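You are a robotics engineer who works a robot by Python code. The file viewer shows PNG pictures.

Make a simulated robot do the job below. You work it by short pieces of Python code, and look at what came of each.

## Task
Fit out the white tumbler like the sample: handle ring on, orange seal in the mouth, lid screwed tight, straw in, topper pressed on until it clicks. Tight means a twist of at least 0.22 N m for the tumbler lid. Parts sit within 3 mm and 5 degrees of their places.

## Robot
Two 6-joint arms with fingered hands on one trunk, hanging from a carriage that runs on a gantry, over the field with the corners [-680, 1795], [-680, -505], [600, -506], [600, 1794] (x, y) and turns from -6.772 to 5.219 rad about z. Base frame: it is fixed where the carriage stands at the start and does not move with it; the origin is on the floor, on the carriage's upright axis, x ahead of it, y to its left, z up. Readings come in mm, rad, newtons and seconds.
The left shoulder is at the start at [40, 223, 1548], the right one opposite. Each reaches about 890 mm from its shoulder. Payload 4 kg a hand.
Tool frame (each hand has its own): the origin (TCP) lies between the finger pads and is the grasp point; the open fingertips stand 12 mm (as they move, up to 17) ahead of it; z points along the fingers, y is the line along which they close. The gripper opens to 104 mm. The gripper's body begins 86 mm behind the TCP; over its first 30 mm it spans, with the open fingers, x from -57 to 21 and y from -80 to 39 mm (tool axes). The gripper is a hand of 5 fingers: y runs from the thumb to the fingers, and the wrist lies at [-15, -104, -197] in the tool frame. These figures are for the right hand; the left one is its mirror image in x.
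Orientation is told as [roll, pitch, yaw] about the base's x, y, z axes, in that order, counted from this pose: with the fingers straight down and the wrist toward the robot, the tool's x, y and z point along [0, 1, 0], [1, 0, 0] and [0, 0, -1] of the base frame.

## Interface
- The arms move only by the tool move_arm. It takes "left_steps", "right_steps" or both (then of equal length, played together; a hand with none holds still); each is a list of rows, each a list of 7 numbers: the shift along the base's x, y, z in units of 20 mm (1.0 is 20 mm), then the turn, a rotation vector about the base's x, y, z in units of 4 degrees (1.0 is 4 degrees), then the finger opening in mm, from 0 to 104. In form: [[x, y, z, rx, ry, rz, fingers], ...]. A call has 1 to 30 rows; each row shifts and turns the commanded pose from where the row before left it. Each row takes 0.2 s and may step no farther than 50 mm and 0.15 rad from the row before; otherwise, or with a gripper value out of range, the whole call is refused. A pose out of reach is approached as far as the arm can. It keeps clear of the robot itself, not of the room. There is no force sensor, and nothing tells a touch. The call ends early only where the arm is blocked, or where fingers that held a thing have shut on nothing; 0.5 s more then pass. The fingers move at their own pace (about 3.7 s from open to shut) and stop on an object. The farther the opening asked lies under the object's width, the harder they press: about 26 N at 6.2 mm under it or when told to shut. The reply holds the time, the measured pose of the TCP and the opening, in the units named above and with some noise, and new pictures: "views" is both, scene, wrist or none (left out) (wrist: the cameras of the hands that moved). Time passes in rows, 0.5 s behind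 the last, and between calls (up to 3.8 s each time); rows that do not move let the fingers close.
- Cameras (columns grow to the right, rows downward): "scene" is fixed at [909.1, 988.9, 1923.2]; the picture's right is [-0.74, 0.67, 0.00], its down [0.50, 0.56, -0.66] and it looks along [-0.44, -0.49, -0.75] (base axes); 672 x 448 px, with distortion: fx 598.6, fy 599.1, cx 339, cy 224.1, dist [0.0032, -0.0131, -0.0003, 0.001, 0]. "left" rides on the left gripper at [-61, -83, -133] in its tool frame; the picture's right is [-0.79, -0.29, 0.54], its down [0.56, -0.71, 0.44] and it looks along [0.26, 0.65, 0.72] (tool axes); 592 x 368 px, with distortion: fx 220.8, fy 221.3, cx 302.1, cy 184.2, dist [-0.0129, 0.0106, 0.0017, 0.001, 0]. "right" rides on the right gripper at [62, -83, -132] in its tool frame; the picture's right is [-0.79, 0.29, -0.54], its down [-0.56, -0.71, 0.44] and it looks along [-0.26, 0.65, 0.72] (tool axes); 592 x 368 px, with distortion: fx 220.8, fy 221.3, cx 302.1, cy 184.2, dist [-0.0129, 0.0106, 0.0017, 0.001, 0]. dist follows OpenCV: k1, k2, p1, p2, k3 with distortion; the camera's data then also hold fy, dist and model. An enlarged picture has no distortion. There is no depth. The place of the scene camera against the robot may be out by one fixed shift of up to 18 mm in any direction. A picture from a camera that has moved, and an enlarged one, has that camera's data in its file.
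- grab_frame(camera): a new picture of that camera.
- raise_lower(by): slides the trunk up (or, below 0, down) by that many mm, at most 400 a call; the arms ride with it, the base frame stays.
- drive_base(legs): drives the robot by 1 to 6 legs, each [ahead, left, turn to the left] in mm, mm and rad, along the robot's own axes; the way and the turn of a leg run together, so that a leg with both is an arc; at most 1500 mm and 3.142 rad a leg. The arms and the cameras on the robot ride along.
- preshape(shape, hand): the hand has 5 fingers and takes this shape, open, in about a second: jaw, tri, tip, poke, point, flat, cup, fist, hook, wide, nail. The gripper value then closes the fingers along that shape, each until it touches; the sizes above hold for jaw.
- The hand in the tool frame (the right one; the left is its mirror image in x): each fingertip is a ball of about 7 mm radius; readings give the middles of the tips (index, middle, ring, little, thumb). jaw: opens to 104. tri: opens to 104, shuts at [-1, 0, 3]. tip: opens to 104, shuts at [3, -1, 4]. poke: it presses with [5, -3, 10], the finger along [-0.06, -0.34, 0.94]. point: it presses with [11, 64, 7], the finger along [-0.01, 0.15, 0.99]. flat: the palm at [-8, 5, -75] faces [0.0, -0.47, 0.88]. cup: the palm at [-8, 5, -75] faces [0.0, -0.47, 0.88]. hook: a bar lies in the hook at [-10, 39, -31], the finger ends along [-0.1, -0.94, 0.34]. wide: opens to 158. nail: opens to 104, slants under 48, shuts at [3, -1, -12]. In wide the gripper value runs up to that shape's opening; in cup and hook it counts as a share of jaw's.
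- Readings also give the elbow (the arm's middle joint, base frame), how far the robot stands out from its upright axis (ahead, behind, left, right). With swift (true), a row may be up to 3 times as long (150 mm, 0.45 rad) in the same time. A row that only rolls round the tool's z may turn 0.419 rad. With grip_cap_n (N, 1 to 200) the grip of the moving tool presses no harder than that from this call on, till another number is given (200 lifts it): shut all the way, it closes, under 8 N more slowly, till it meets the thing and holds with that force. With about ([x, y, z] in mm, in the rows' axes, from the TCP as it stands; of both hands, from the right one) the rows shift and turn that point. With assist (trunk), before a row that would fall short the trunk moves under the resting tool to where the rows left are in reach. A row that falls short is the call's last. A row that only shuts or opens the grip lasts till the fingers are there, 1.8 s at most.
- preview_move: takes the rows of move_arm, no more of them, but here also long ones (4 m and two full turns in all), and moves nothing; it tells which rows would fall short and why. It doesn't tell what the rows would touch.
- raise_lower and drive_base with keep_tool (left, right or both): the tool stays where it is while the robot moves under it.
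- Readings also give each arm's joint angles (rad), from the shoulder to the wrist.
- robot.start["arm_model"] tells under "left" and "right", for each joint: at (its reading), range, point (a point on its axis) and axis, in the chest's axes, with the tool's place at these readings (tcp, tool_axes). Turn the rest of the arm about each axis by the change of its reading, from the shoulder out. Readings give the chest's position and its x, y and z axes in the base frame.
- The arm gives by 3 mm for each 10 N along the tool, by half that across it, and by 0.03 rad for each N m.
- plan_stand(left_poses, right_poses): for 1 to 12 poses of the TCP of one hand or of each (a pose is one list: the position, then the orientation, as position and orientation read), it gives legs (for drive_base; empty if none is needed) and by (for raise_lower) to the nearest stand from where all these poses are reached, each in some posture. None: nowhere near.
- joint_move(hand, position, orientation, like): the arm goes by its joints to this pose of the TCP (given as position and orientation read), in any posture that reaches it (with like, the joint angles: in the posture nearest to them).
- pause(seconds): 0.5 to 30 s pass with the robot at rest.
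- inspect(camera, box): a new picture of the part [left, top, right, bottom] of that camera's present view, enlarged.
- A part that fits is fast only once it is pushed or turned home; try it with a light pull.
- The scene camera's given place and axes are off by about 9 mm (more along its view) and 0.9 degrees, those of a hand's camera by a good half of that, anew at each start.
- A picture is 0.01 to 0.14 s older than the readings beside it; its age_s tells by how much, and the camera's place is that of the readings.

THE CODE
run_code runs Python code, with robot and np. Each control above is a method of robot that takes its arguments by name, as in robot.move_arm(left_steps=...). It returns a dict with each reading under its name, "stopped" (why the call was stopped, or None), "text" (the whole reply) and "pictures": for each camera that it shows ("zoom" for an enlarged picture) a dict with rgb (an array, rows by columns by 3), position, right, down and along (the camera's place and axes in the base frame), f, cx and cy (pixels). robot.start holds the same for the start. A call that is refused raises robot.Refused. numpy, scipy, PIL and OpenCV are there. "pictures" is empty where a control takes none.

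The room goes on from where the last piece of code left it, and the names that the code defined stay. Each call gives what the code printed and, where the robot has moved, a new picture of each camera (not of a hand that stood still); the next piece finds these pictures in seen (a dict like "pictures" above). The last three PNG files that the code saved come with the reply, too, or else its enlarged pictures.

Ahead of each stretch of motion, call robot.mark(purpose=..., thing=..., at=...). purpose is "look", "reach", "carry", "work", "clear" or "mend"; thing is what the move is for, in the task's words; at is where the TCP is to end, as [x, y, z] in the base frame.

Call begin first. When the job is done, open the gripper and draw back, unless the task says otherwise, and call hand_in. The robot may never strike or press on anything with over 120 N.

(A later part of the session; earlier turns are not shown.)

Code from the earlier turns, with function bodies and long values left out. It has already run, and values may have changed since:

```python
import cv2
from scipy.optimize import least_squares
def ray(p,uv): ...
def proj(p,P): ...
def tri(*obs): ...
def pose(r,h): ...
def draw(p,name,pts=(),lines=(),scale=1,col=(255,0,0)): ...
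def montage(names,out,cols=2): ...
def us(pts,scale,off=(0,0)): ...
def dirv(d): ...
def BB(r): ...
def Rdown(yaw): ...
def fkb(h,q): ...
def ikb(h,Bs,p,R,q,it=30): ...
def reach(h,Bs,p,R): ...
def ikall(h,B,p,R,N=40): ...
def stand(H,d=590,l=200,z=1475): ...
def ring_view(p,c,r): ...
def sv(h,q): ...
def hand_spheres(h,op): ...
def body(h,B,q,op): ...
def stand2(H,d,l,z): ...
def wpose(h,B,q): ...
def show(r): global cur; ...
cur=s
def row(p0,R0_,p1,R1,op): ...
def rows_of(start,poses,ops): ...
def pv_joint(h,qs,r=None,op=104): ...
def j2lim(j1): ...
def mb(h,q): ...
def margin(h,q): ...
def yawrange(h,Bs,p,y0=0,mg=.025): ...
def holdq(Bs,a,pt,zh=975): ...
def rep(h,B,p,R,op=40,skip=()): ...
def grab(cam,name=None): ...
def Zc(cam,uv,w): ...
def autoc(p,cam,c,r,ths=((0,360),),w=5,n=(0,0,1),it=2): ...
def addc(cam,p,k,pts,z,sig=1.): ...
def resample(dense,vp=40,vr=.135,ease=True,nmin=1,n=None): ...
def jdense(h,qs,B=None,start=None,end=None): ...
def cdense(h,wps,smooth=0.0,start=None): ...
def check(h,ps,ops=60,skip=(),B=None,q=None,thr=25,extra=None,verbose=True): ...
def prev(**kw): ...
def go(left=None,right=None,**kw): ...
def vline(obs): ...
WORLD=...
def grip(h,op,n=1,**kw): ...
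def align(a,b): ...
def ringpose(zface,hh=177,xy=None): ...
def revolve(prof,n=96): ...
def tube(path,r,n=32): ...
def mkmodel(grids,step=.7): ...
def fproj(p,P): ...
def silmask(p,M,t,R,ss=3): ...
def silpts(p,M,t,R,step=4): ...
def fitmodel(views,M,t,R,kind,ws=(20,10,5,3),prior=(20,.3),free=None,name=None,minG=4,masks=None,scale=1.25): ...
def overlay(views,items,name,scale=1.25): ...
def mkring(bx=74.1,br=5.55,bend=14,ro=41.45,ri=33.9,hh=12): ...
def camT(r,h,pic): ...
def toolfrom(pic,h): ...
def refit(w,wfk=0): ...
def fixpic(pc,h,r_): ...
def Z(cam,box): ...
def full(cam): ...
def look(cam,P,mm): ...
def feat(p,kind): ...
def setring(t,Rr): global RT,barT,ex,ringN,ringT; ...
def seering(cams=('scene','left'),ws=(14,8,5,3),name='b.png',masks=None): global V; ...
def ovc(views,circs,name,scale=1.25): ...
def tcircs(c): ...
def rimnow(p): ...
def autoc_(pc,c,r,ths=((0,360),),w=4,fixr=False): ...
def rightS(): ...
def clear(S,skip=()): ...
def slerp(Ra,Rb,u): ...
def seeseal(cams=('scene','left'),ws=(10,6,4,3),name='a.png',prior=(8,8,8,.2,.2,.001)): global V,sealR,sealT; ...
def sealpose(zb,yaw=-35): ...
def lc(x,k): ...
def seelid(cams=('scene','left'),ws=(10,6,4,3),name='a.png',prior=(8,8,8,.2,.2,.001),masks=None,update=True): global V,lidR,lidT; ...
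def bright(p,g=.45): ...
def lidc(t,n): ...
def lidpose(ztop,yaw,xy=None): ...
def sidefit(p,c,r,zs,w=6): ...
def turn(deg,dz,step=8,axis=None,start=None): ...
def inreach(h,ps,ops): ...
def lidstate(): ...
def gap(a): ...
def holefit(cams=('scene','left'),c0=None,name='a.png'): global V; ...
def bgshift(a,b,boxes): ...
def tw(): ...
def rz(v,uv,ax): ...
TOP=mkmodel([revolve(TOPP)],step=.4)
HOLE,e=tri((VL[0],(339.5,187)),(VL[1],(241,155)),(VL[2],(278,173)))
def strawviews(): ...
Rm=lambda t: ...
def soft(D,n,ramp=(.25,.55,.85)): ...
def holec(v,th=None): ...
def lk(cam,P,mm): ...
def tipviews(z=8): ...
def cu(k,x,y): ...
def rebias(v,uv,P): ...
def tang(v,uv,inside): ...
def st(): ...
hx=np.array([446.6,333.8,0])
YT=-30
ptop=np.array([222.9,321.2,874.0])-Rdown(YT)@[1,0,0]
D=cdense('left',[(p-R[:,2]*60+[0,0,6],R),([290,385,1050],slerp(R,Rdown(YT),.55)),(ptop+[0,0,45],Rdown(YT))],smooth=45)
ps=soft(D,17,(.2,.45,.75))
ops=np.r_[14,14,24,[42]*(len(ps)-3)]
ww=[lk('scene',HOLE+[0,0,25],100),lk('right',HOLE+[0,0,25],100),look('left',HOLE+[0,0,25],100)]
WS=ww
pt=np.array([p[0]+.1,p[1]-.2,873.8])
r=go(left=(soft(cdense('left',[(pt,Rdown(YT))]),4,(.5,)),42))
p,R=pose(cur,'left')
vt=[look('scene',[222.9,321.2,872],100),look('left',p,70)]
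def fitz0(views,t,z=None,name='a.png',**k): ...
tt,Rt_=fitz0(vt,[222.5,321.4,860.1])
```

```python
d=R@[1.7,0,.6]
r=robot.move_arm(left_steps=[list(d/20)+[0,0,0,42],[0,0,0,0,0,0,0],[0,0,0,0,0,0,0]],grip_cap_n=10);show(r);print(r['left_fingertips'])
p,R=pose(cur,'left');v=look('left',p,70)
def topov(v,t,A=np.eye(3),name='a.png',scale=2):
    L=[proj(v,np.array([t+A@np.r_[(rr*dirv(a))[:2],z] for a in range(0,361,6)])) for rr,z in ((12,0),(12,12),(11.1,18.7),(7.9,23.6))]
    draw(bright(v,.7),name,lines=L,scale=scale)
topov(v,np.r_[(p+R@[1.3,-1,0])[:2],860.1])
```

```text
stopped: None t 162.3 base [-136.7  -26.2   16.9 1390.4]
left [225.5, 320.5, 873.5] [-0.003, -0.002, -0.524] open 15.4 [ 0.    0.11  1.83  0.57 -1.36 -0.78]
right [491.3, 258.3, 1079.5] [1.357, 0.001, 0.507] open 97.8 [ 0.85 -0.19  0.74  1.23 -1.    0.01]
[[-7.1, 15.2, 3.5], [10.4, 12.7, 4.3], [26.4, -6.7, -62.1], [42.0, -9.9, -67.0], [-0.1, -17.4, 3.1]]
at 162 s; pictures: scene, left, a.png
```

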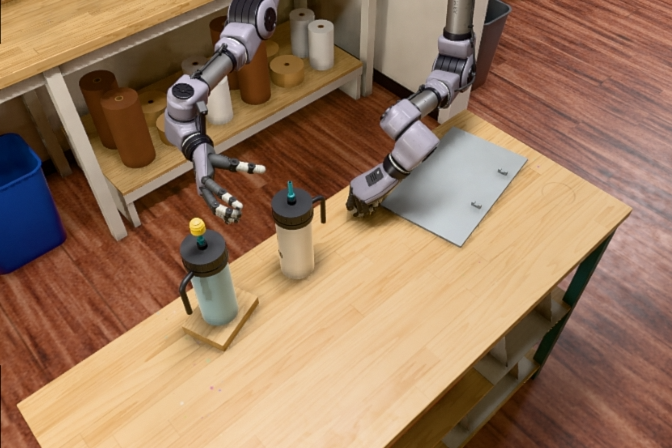

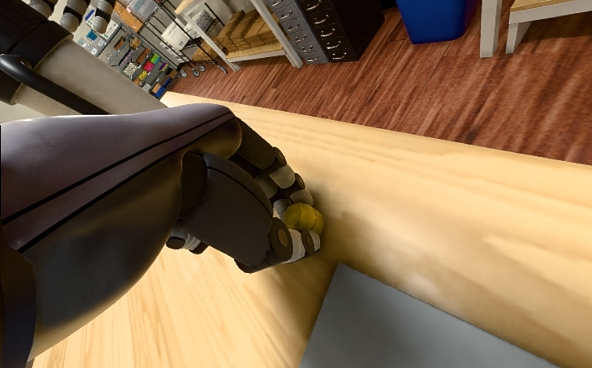

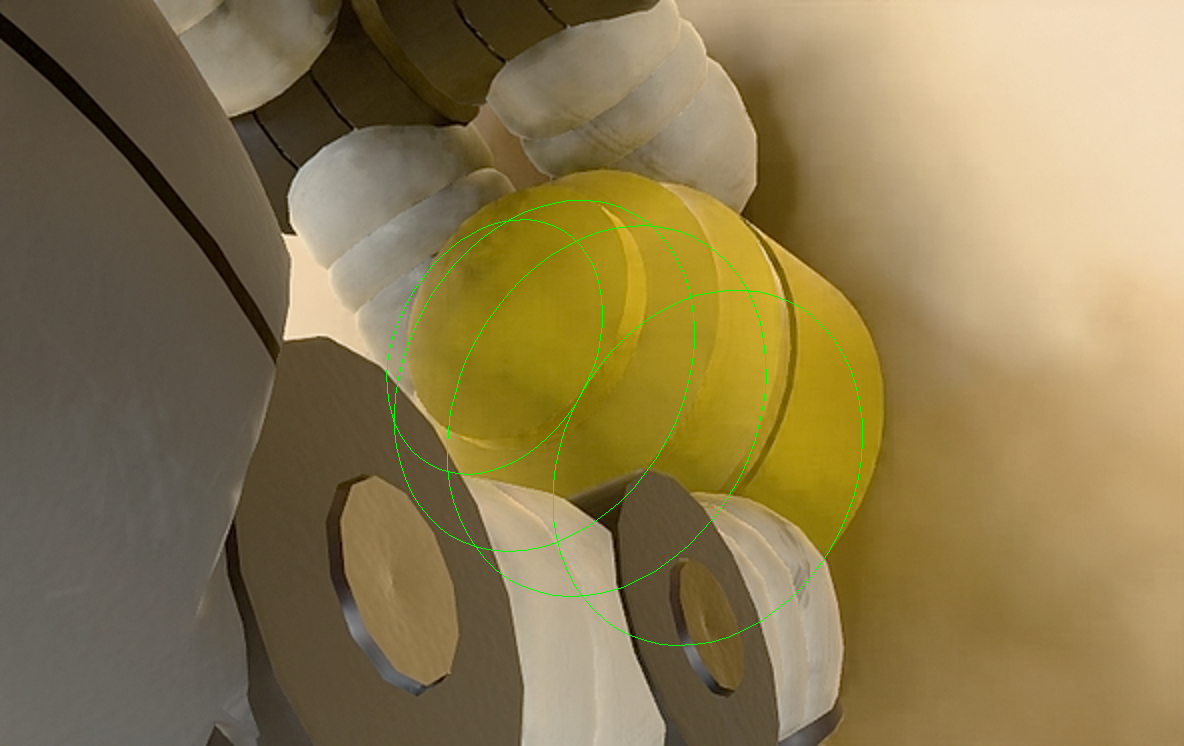

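```python
ST,e=tri((WS[0],(336,186.5)),(WS[1],(203,117.5)));print(ST-HOLE,e)
V0=v;p,R=pose(cur,'left');RT=Rdown(YT);tb=np.array([-1.3,-.3,13.6]);ST=HOLE+[.6,.5,44.6]
pe=ST+[0,0,9]-RT@tb
D=cdense('left',[(p+[4,0,60],RT),([315,327,1125],RT),([405,332,1168],RT),(pe+[-6,0,12],RT),(pe,RT)],smooth=30)
ps=soft(D,16,(.2,.45,.8));TX=np.array([[-1.3,-.3,2,16.5]])
check('left',ps,20,skip=('straw','topper'),thr=45,extra=TX)
if inreach('left',ps,0):
    robot.mark(purpose='carry',thing='topper',at=[447,335,1126])
    r=go(left=(ps,0));print(r['left_fingertips'])
def tv(name='a.png'):
    p,R=pose(cur,'left');ww=[lk('scene',ST+[0,0,0],100),lk('right',ST+[0,0,0],100),look('left',p,70),lk('right',HOLE+[0,0,22],100)]
    for k,v in enumerate(ww): draw(bright(v,.7),f'_o{k}.png',scale=1.4)
    montage([f'_o{k}.png' for k in range(4)],name);return ww
ww=tv()
```

```text
[ 0.58  0.39 44.82] [0.1, 0.1]
0 [226. 320. 880.] [ 0.01  0.12  1.84  0.57 -1.38 -0.77] e0.000 dq0.02 sv0.42 m0.32 {'table': 1}
1 [227. 320. 894.] [ 0.01  0.12  1.88  0.57 -1.41 -0.74] e0.000 dq0.04 sv0.41 m0.32 {'table': 16}
2 [229. 321. 920.] [ 0.03  0.13  1.94  0.57 -1.48 -0.7 ] e0.000 dq0.07 sv0.38 m0.33 {'table': 41}
3 [238. 321. 951.] [ 0.08  0.13  1.99  0.57 -1.56 -0.66] e0.000 dq0.08 sv0.36 m0.33 {}
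4 [250. 322. 980.] [ 0.14  0.12  2.01  0.57 -1.64 -0.62] e0.000 dq0.08 sv0.35 m0.32 {'bar': 44}
5 [ 263.  323. 1010.] [ 0.21  0.11  2.02  0.57 -1.71 -0.58] e0.000 dq0.07 sv0.34 m0.29 {'bar': 32, 'arm': 44}
6 [ 277.  324. 1039.] [ 0.29  0.1   2.02  0.56 -1.79 -0.55] e0.000 dq0.08 sv0.33 m0.22 {'bar': 37}
7 [ 290.  325. 1068.] [ 0.37  0.09  2.01  0.56 -1.85 -0.52] e0.000 dq0.08 sv0.33 m0.15 {}
8 [ 303.  326. 1098.] [ 0.45  0.07  1.99  0.56 -1.91 -0.5 ] e0.000 dq0.08 sv0.33 m0.09 {}
9 [ 321.  327. 1124.] [ 0.54  0.05  1.94  0.55 -1.95 -0.48] e0.000 dq0.09 sv0.34 m0.05 {}
10 [ 348.  329. 1141.] [ 0.64  0.02  1.84  0.52 -1.95 -0.5 ] e0.000 dq0.10 sv0.37 m0.05 {}
11 [ 377.  330. 1155.] [ 0.73  0.    1.72  0.49 -1.93 -0.52] e0.000 dq0.12 sv0.42 m0.08 {'strawup': 40}
12 [ 408.  332. 1163.] [ 0.81 -0.02  1.58  0.46 -1.88 -0.55] e0.000 dq0.14 sv0.46 m0.13 {'strawup': 29}
13 [ 433.  334. 1158.] [ 0.87 -0.03  1.44  0.44 -1.81 -0.58] e0.000 dq0.13 sv0.43 m0.20 {'strawup': 17}
14 [ 445.  335. 1151.] [ 0.89 -0.04  1.37  0.43 -1.76 -0.6 ] e0.000 dq0.07 sv0.41 m0.25 {'strawup': 9}
15 [ 448.  335. 1146.] [ 0.89 -0.04  1.35  0.43 -1.74 -0.61] e0.000 dq0.02 sv0.41 m0.27 {'strawup': 3}
every row is in reach
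stopped: None t 165.8 base [-136.8  -26.2   16.9 1390.3]
left [445.5, 338.2, 1145.9] [0.0, 0.008, -0.523] open 14.4 [ 0.89 -0.04  1.35  0.42 -1.75 -0.61]
right [491.1, 258.4, 1079.5] [1.361, 0.001, 0.506] open 97.8 [ 0.85 -0.19  0.74  1.23 -1.    0.01]
 err left [-2.55  2.97  0.18] [0.23 0.4  0.03]
[[-7.2, 15.1, 3.5], [10.4, 12.7, 4.3], [27.3, -3.6, -66.4], [42.6, -6.5, -69.7], [-0.1, -17.4, 3.1]]
at 166 s; pictures: scene, left, a.png
```

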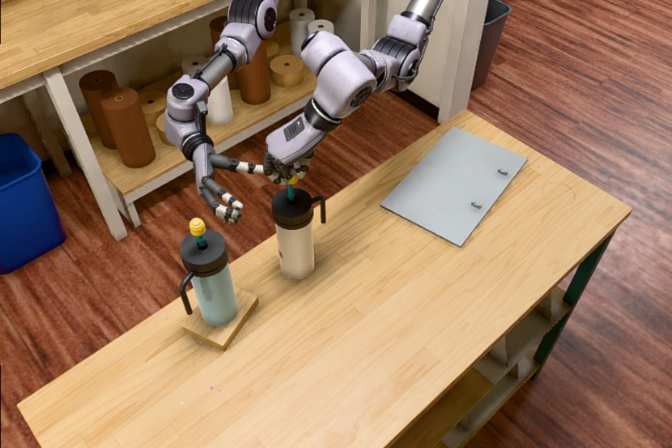

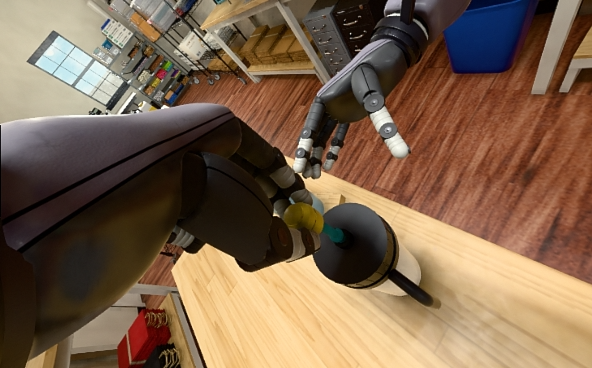

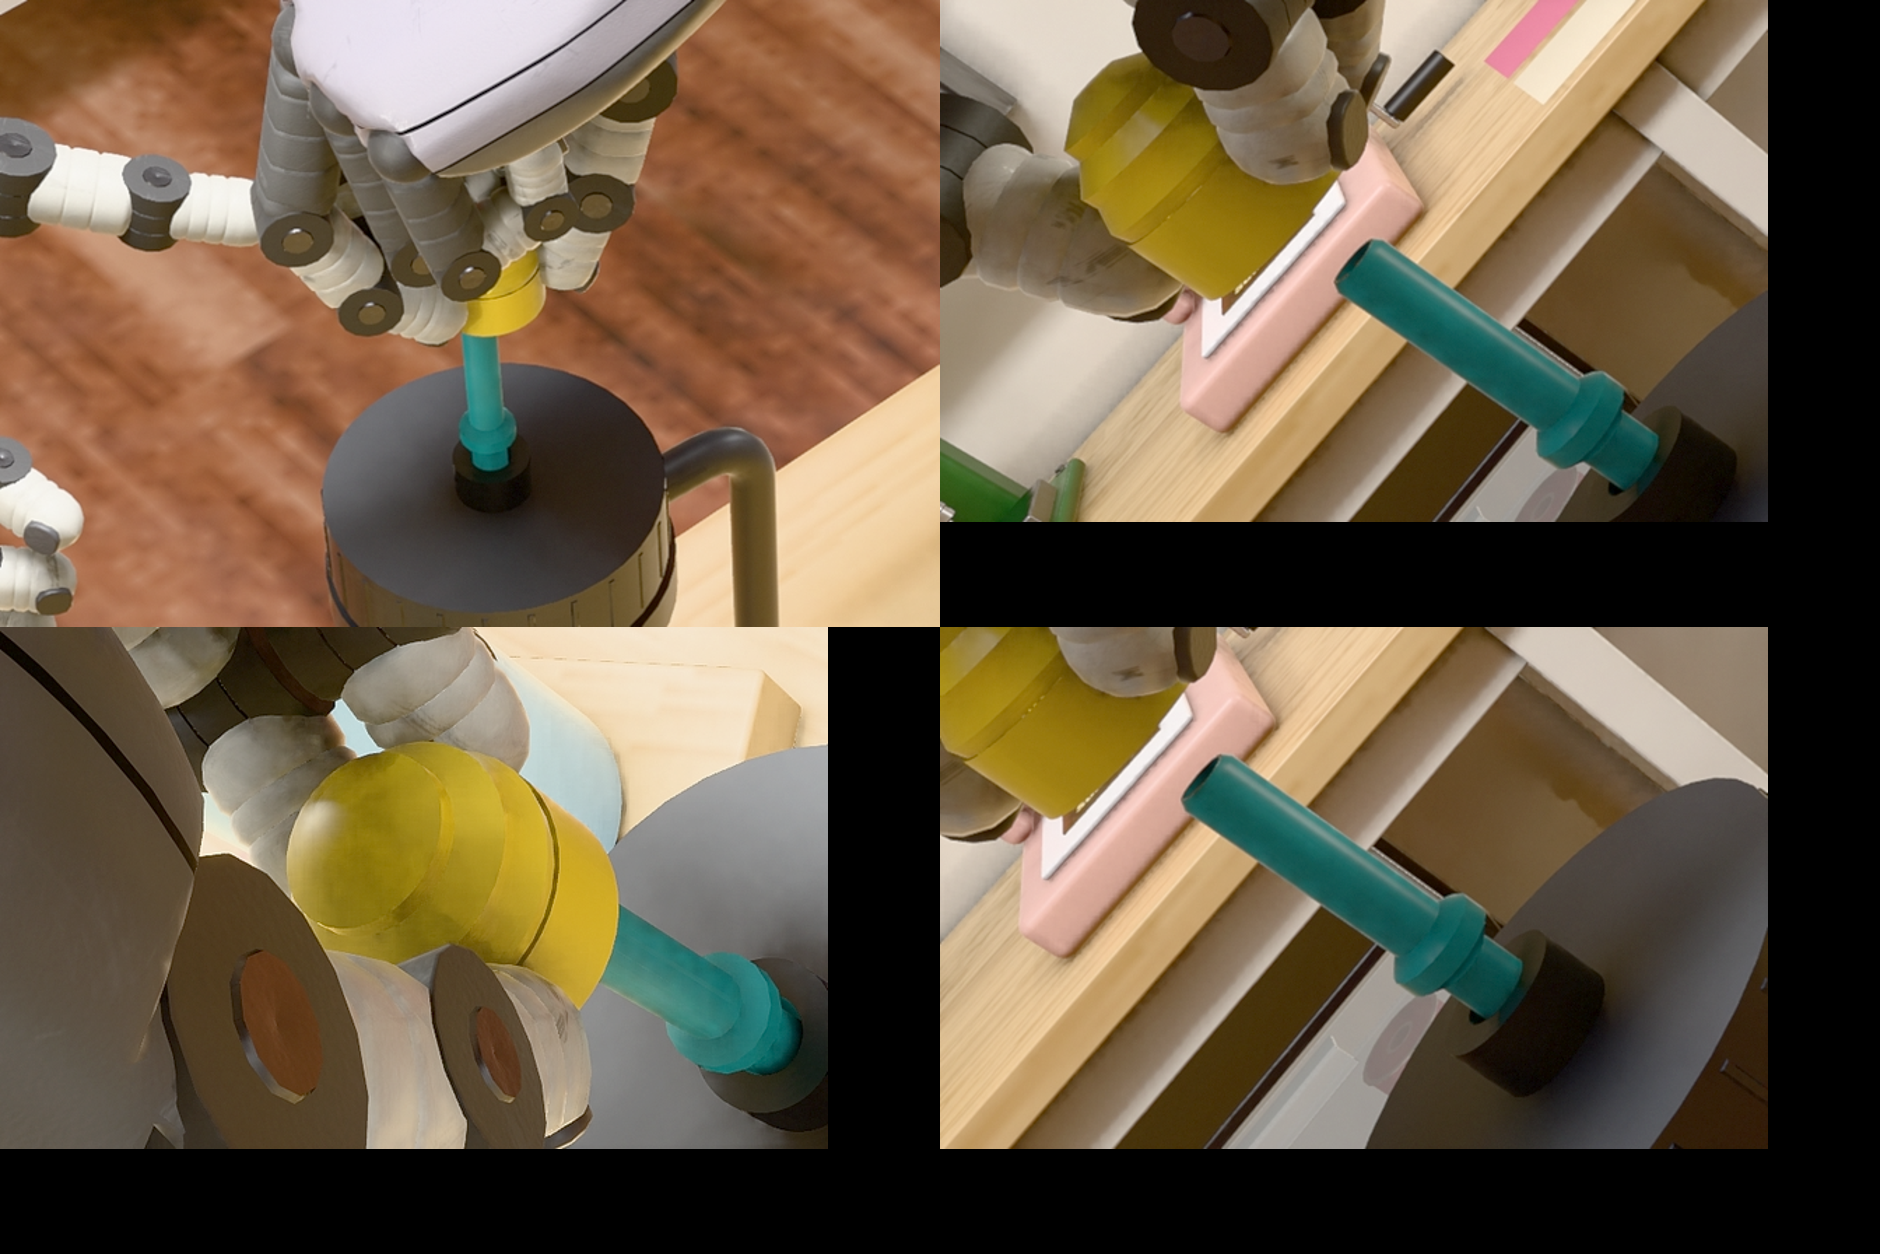

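```python
def cfit(obs,t0,pri=.1):
    th=np.linspace(0,2*np.pi,721)
    def res(x):
        A=cv2.Rodrigues(np.r_[x[3:],0])[0];o=[]
        for v,rr,z,pts in obs:
            if z is None:
                for uv in pts:
                    c,d=ray(v,uv);n=np.cross(d,A[:,2]);n/=np.linalg.norm(n);o.append(abs(n@(x[:3]-c))-rr)
            else:
                C=np.c_[rr*np.cos(th),rr*np.sin(th),np.full(721,z)]@A.T+x[:3]
                for uv in pts:
                    c,d=ray(v,uv);o.append(np.linalg.norm(np.cross(C-c,d),axis=1).min())
        return np.r_[o,x[3:]*pri]
    f=least_squares(res,np.r_[t0,0,0],x_scale=[1,1,1,.05,.05],diff_step=None,loss='soft_l1',f_scale=.3);A=cv2.Rodrigues(np.r_[f.x[3:],0])[0]
    print('off',f.x[:3]-ST,'axis',A[:,2].round(3).tolist(),'res',np.abs(f.fun[:-2]).round(1).tolist());return f.x[:3],A
vl=rebias(ww[2],us([(718,1008)],1.4,(0,627))[0],HOLE+[.5,.4,11.3])
oL=(0,627);oR=(940,0)
obs=[(vl,12,0,us([(603,858),(614,885),(618,915),(613,950),(601,980),(586,1002)],1.4,oL)),(vl,12,12,us([(535,795),(552,830),(556,870),(548,915),(530,955)],1.4,oL)),(vl,12,None,us([(545,793),(575,818)],1.4,oL)),
(ww[1],12,0,us([(1212,299),(1240,284),(1280,249),(1315,210),(1335,184)],1.4,oR)),(ww[1],12,None,us([(1140,253),(1190,287)],1.4,oR)),(ww[1],12,12,us([(1133,241),(1165,217),(1195,187),(1220,160)],1.4,oR)),
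(ww[0],12,0,us([(472,333),(495,336),(520,329),(540,312)],1.4)),(ww[0],12,None,us([(545,290),(543,275)],1.4))]
t1,A1=cfit(obs,ST+[-2.5,3,9])
for k,v in enumerate((ww[0],ww[1],vl)):
    L=[proj(v,np.array([t1+A1@np.r_[(rr*dirv(a))[:2],z] for a in range(0,361,6)])) for rr,z in ((12,0),(12,12),(11.1,18.7),(7.9,23.6))]+[proj(v,np.array([HOLE+[.55,.4,z]+rr*dirv(a) for a in range(0,361,6)])) for rr,z in ((3.75,44),(3.75,28),(6.25,11.3))]
    draw(bright(v,.7),f'_o{k}.png',lines=L,scale=1.6)
montage([f'_o{k}.png' for k in range(3)],'a.png')
```

```text
bias [0.57 0.51 0.34]
off [-1.05  4.01  9.29] axis [-0.012, -0.045, 0.999] res [0.2, 0.1, 0.1, 0.0, 0.0, 0.1, 0.0, 0.0, 0.0, 0.1, 0.3, 0.5, 0.5, 0.1, 0.5, 0.3, 0.1, 0.1, 0.1, 0.1, 0.0, 0.1, 0.2, 0.2, 0.2, 0.2, 0.2, 0.0, 0.1, 0.0]
at 166 s; pictures: none, as the robot has not moved
```

View /workdir/runs/start0/a.png

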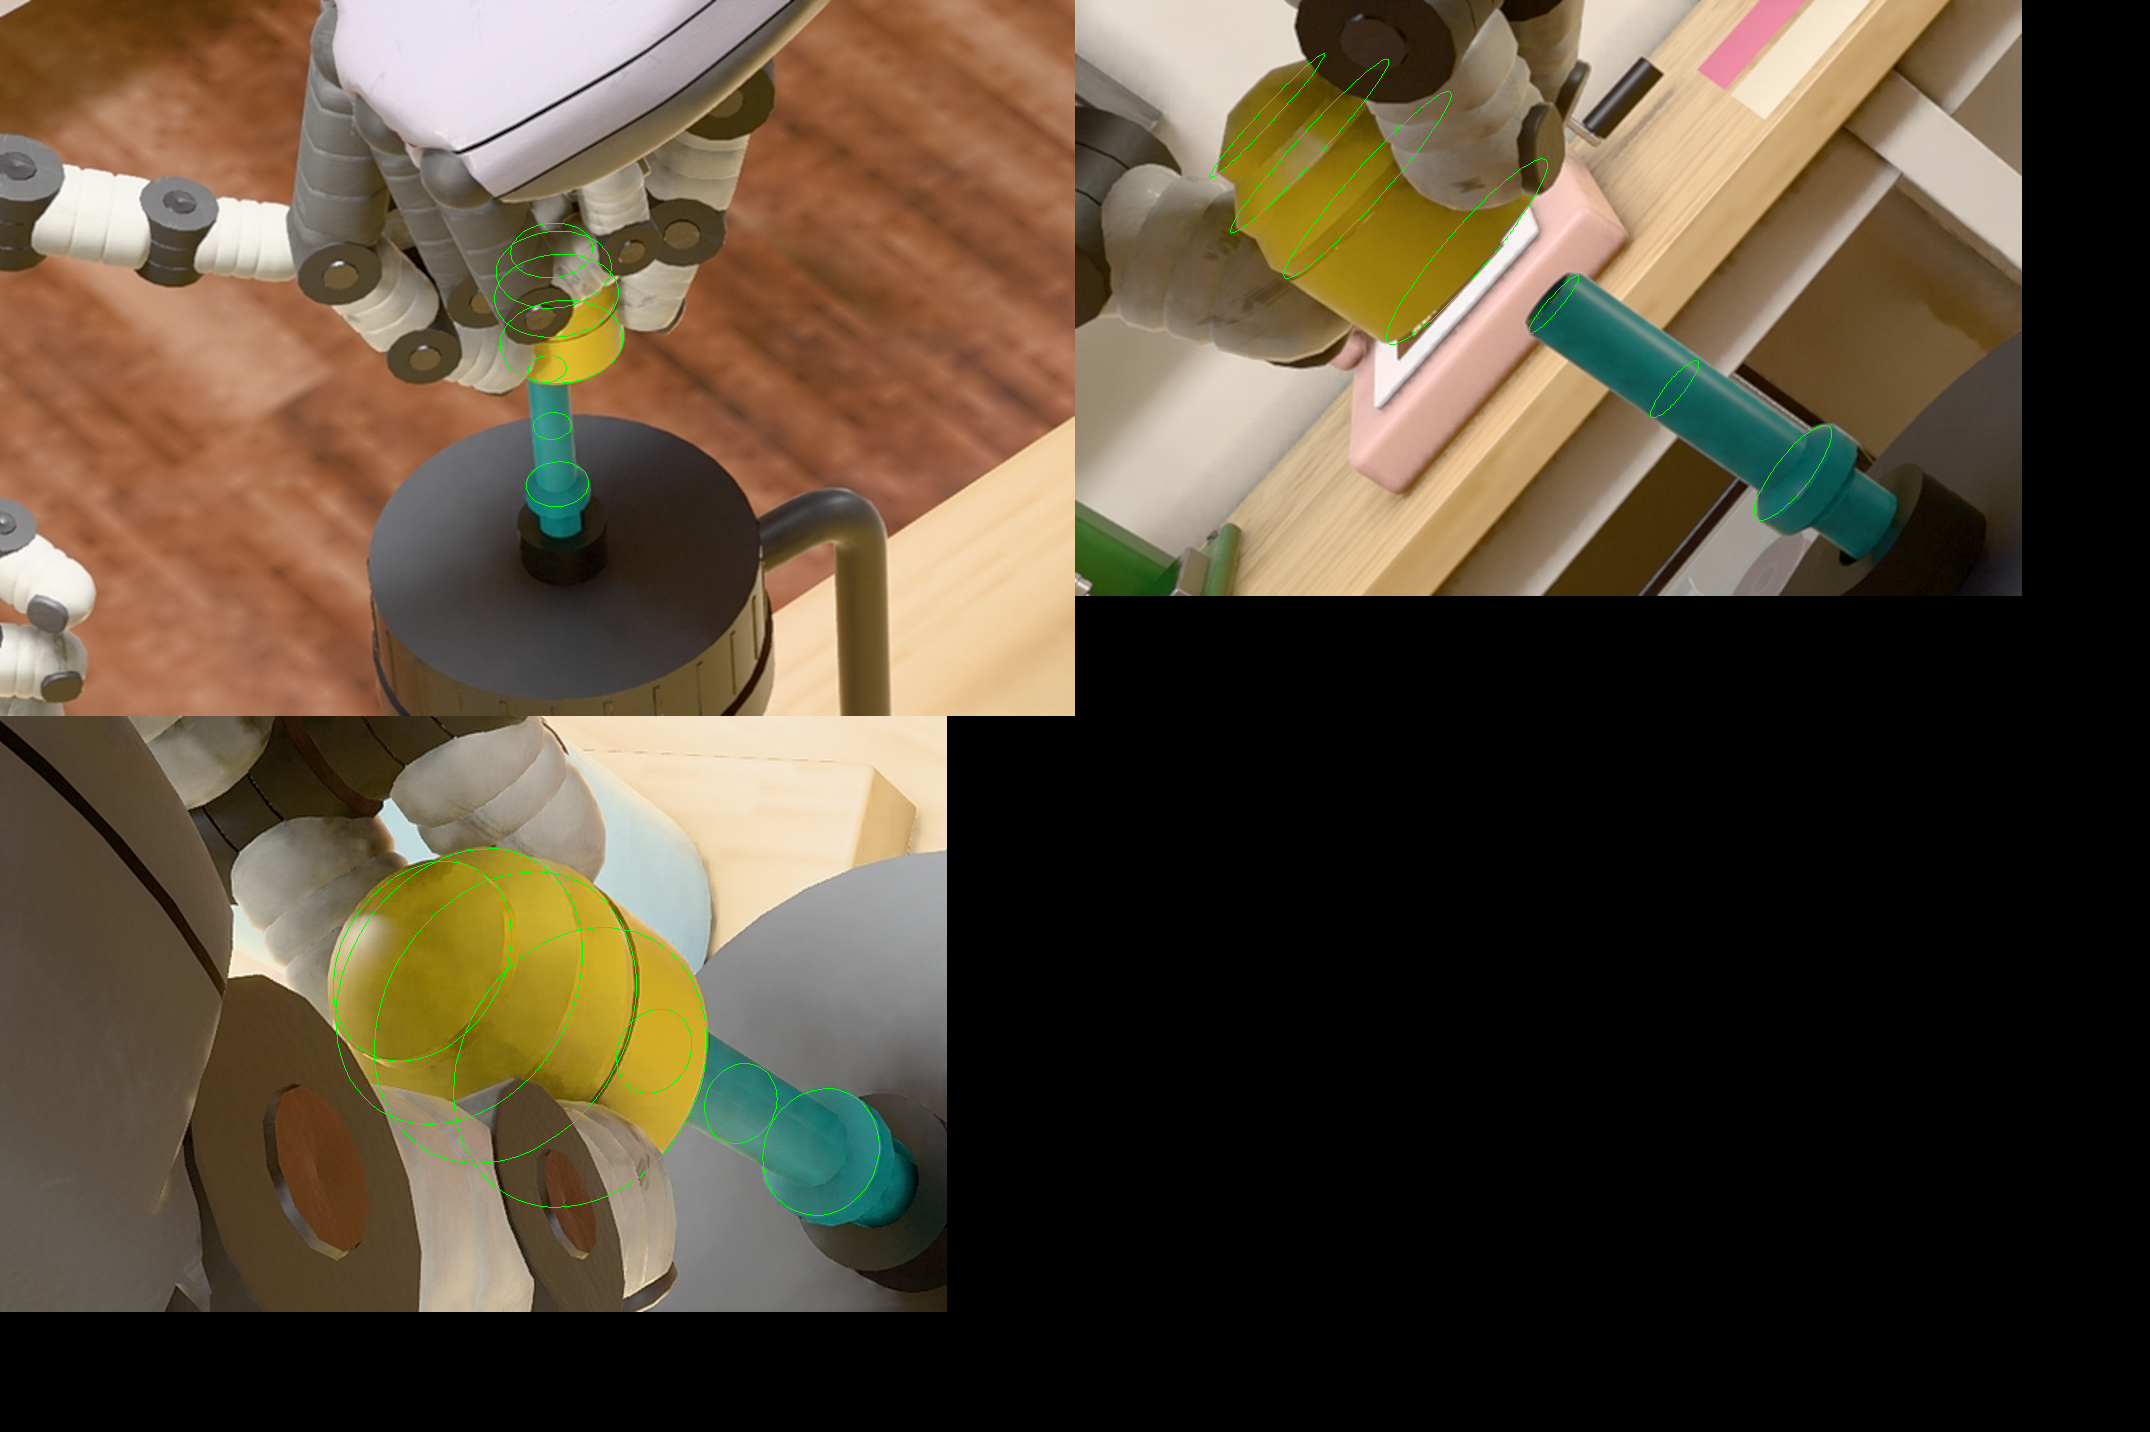

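```python
p,R=pose(cur,'left');A=align(np.array([-.006,-.028,1]),[0,0,1]);t1b=ST+[-1.05,3.85,9.3]
pt=ST+[0,0,2.3]+A@(p-t1b)
r=go(left=(soft(cdense('left',[(pt,A@R)]),3,(.6,)),0));ww=tv()
```

```text
stopped: None t 166.8 base [-136.7  -26.2   16.9 1390.4]
left [448.7, 332.2, 1138.2] [-0.027, -0.004, -0.521] open 13.8 [ 0.89 -0.04  1.33  0.45 -1.73 -0.6 ]
right [491.4, 258.3, 1079.7] [1.359, -0.002, 0.506] open 97.8 [ 0.85 -0.19  0.74  1.23 -1.    0.01]
 err left [ 2.07 -2.53 -0.7 ] [-0.08 -0.17  0.12]
at 167 s; pictures: scene, left, a.png
```

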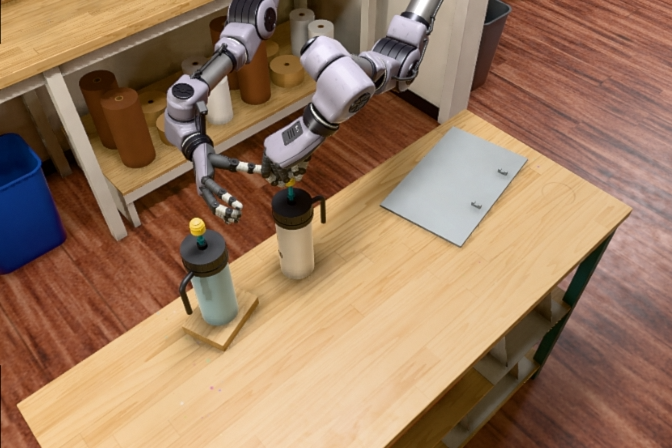

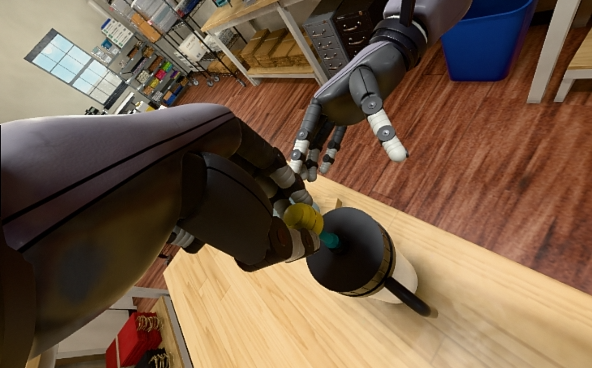

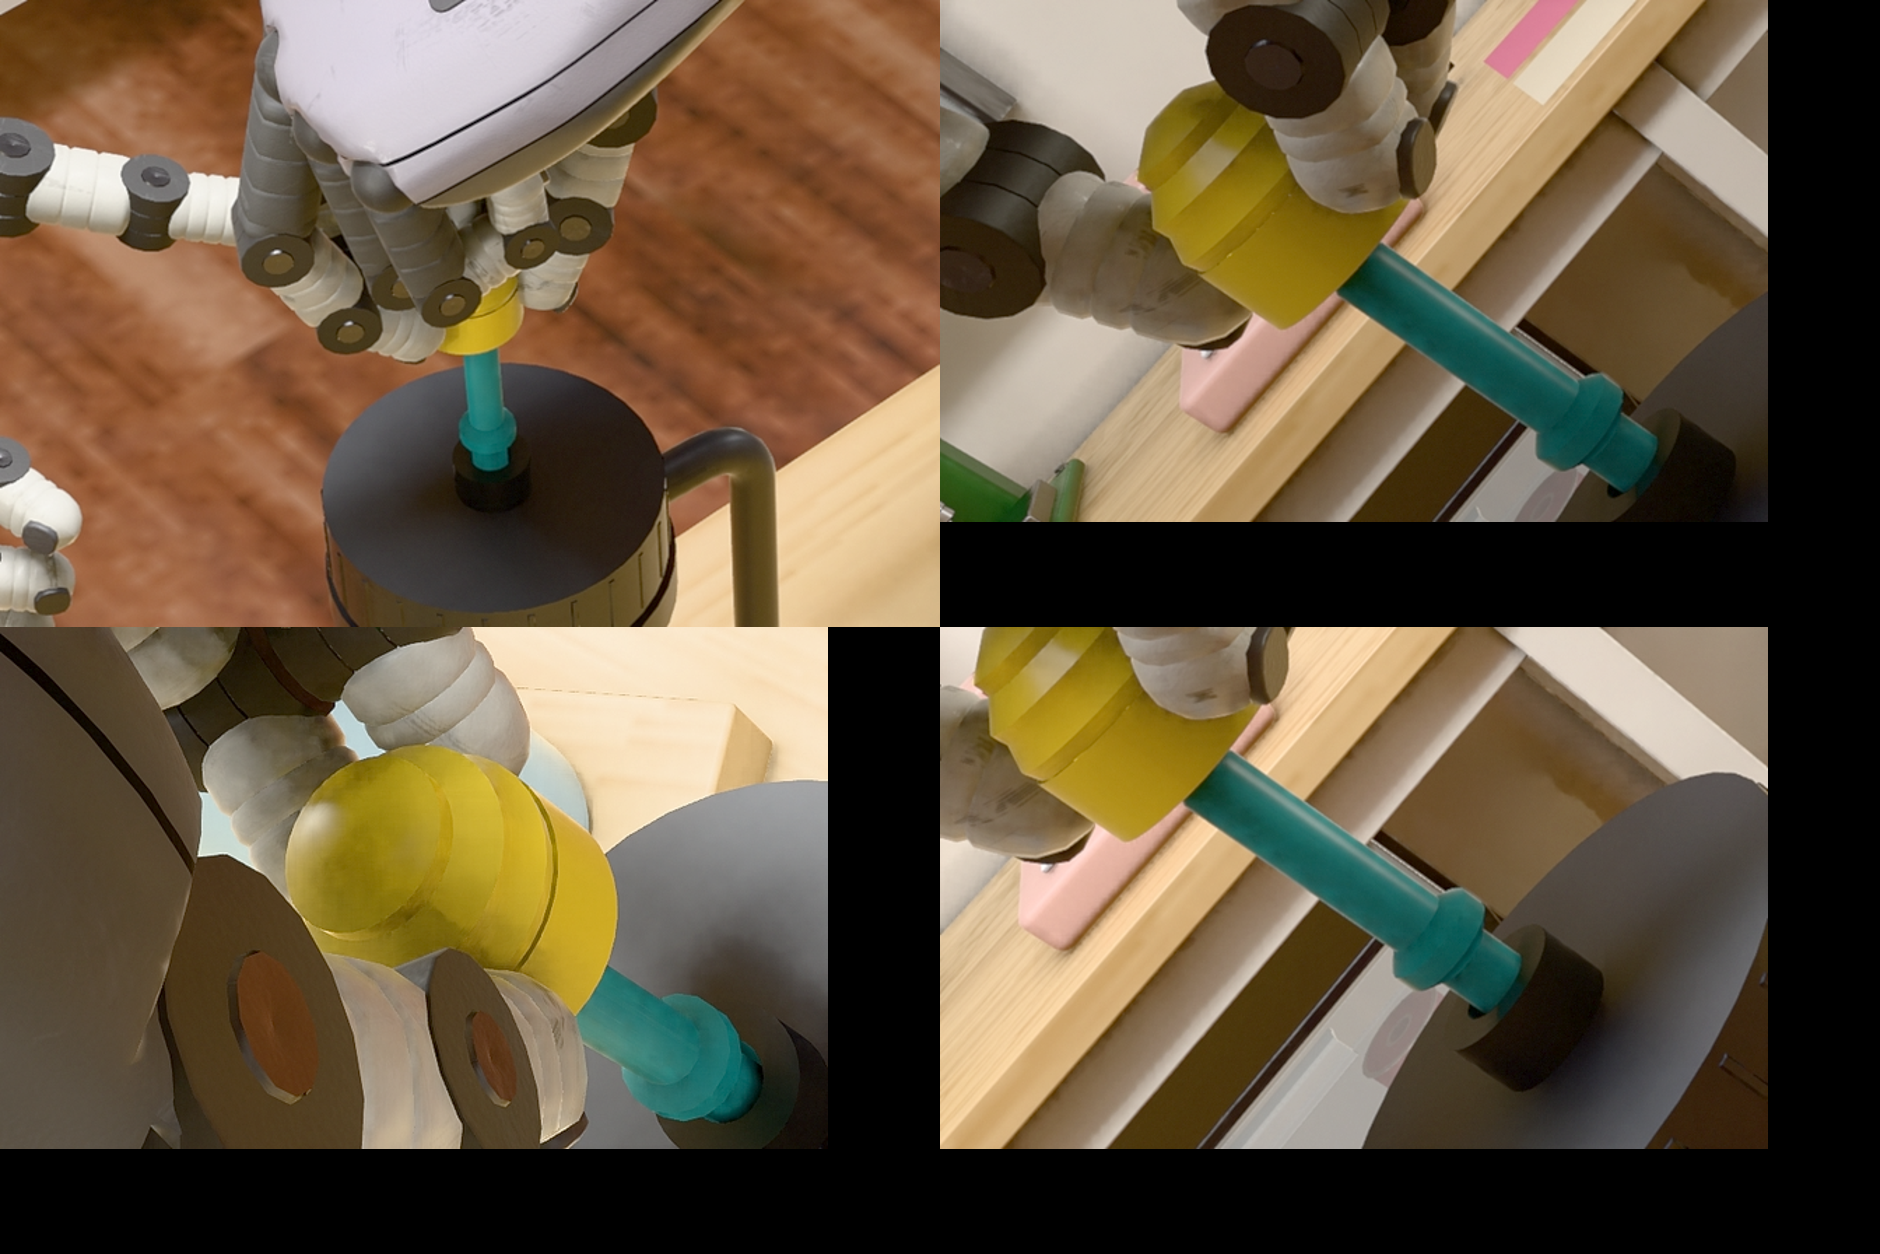

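```python
vl=rebias(ww[2],us([(675,1051)],1.4,(0,627))[0],HOLE+[.5,.4,11.3])
obs=[(vl,12,0,us([(605,858),(614,885),(617,915),(612,950),(600,985),(584,1012)],1.4,oL)),(vl,12,11.6,us([(535,795),(552,830),(556,870),(548,915),(529,955)],1.4,oL)),(vl,12,None,us([(545,795),(575,819)],1.4,oL)),
(ww[1],12,0,us([(1283,329),(1310,316),(1345,284),(1385,240),(1405,208)],1.4,oR)),(ww[1],12,None,us([(1210,281),(1262,317)],1.4,oR)),(ww[1],12,11.6,us([(1205,270),(1235,249),(1265,220),(1290,190)],1.4,oR)),
(ww[0],12,0,us([(445,350),(470,355),(497,348),(517,331)],1.4)),(ww[0],12,None,us([(522,308),(520,292)],1.4))]
t1,A1=cfit(obs,ST+[0,0,2])
def ov3(vs3,t1,A1,name='a.png'):
    for k,v in enumerate(vs3):
        L=[proj(v,np.array([t1+A1@np.r_[(rr*dirv(a))[:2],z] for a in range(0,361,6)])) for rr,z in ((12,0),(12,11.6),(11.1,18.2),(7.9,23))]+[proj(v,np.array([HOLE+[.55,.4,z]+rr*dirv(a) for a in range(0,361,6)])) for rr,z in ((3.75,44),(3.75,28),(6.25,11.3))]
        draw(bright(v,.7),f'_o{k}.png',lines=L,scale=1.4)
    montage([f'_o{k}.png' for k in range(3)],name)
ov3((ww[0],ww[1],vl),t1,A1);_=Z('scene',[245,175,357,250])
```

```text
bias [0.31 1.75 0.23]
off [ 1.57 -1.33  1.74] axis [0.001, 0.001, 1.0] res [0.2, 0.3, 0.2, 0.1, 0.1, 0.3, 0.0, 0.1, 0.1, 0.0, 0.1, 0.3, 0.2, 0.0, 0.1, 0.0, 0.1, 0.2, 0.1, 0.2, 0.1, 0.1, 0.2, 0.0, 0.2, 0.2, 0.1, 0.0, 0.1, 0.2]
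at 167 s; pictures: a.png
```

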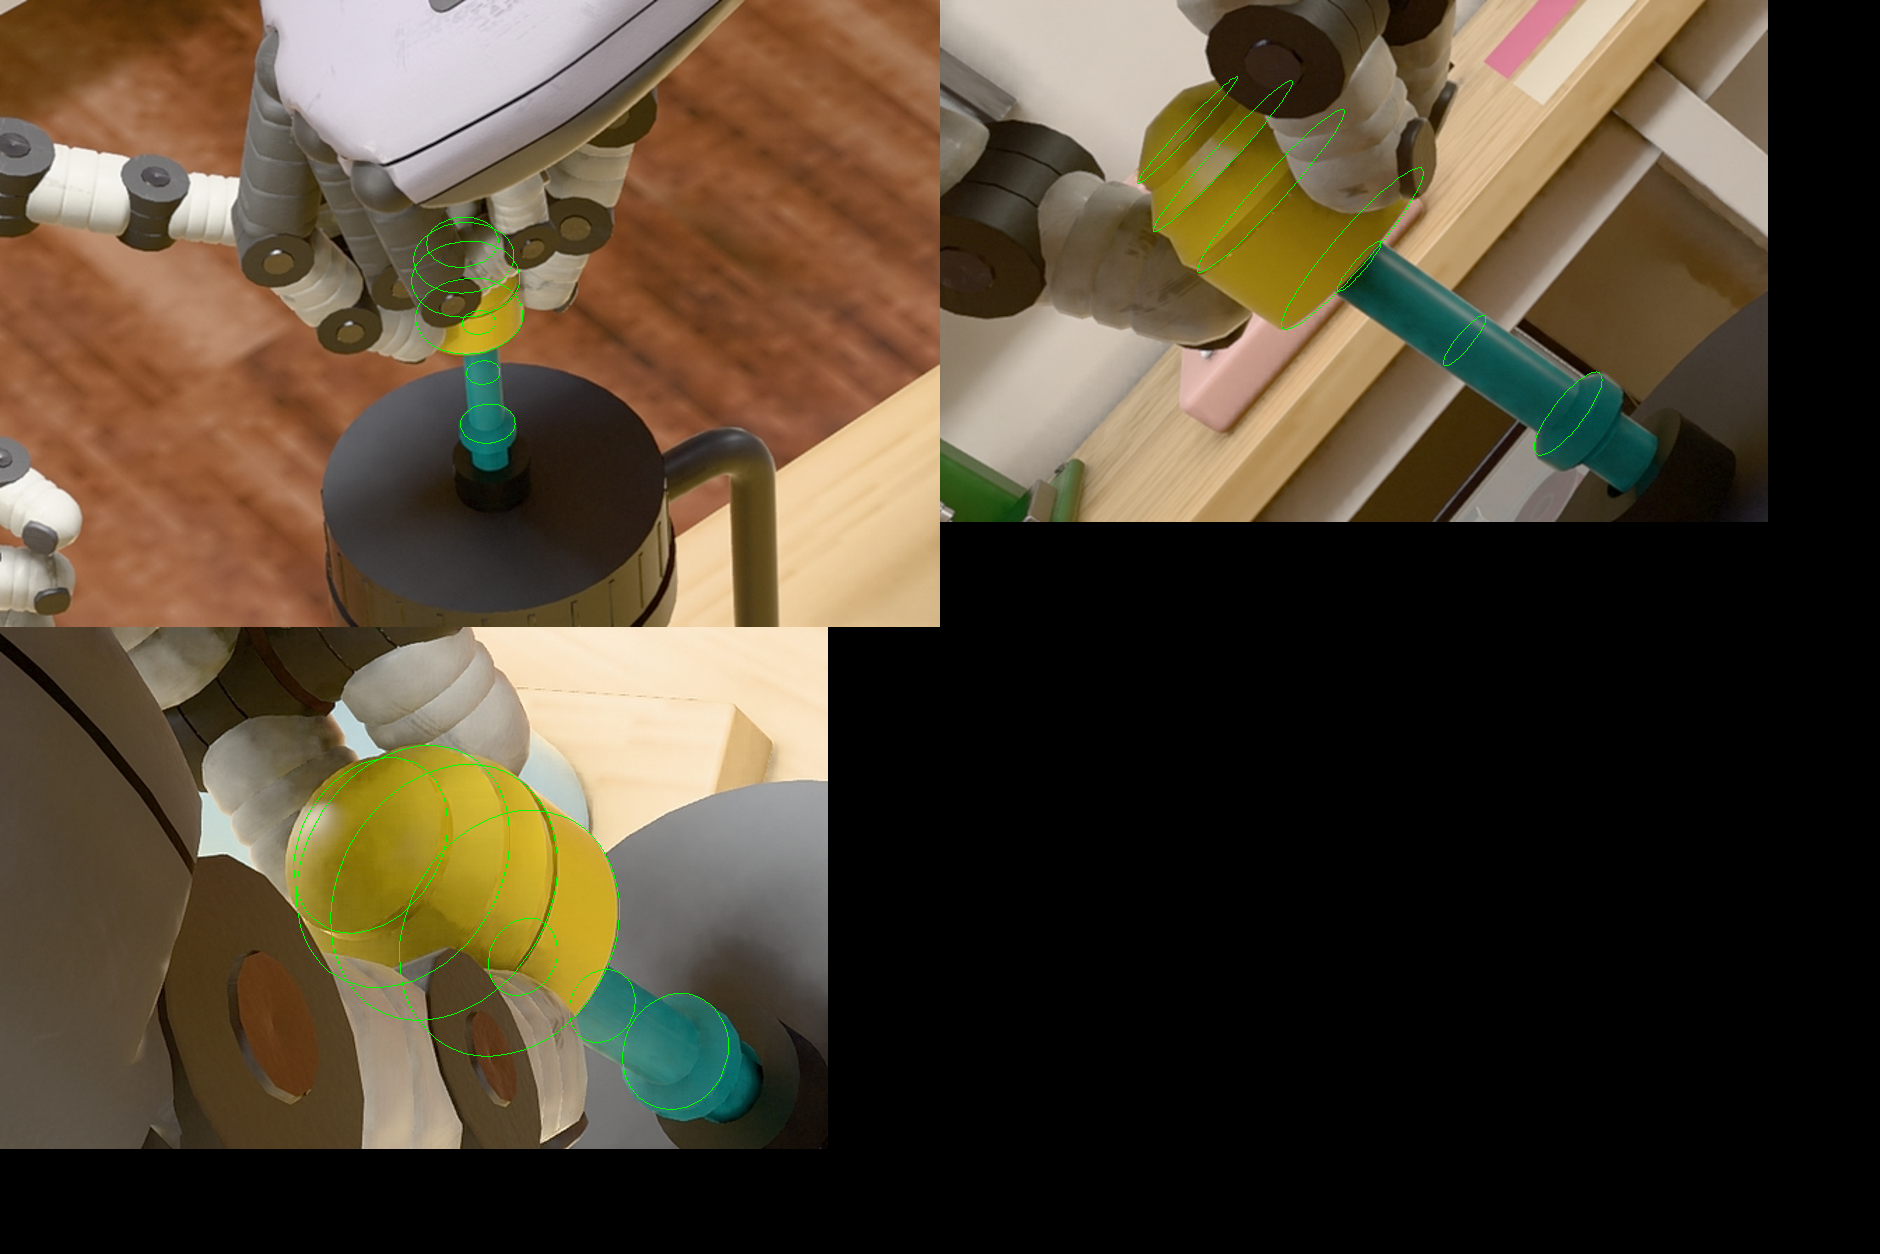

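```python
p,R=pose(cur,'left');d=np.array([-1.7,1.25,0])
r=go(left=([(p+d,R),(p+d-[0,0,.8],R),(p+d-[0,0,2.5],R),(p+d-[0,0,4.2],R)],0));W1=ww;ww=tv()
print(bgshift(W1[2],ww[2],[(300,130,420,220)]))
```

```text
stopped: None t 167.9 base [-136.7  -26.2   16.9 1390.4]
left [446.5, 334.8, 1136.1] [-0.027, -0.004, -0.521] open 13.6 [ 0.87 -0.03  1.34  0.45 -1.73 -0.6 ]
right [491.3, 258.3, 1079.6] [1.359, -0.002, 0.506] open 97.8 [ 0.85 -0.19  0.74  1.23 -1.    0.01]
 err left [-0.5   1.35  2.1 ] [0. 0. 0.]
[(np.float32(-0.48), np.float32(1.53), 0.99)]
at 168 s; pictures: scene, left, a.png
```

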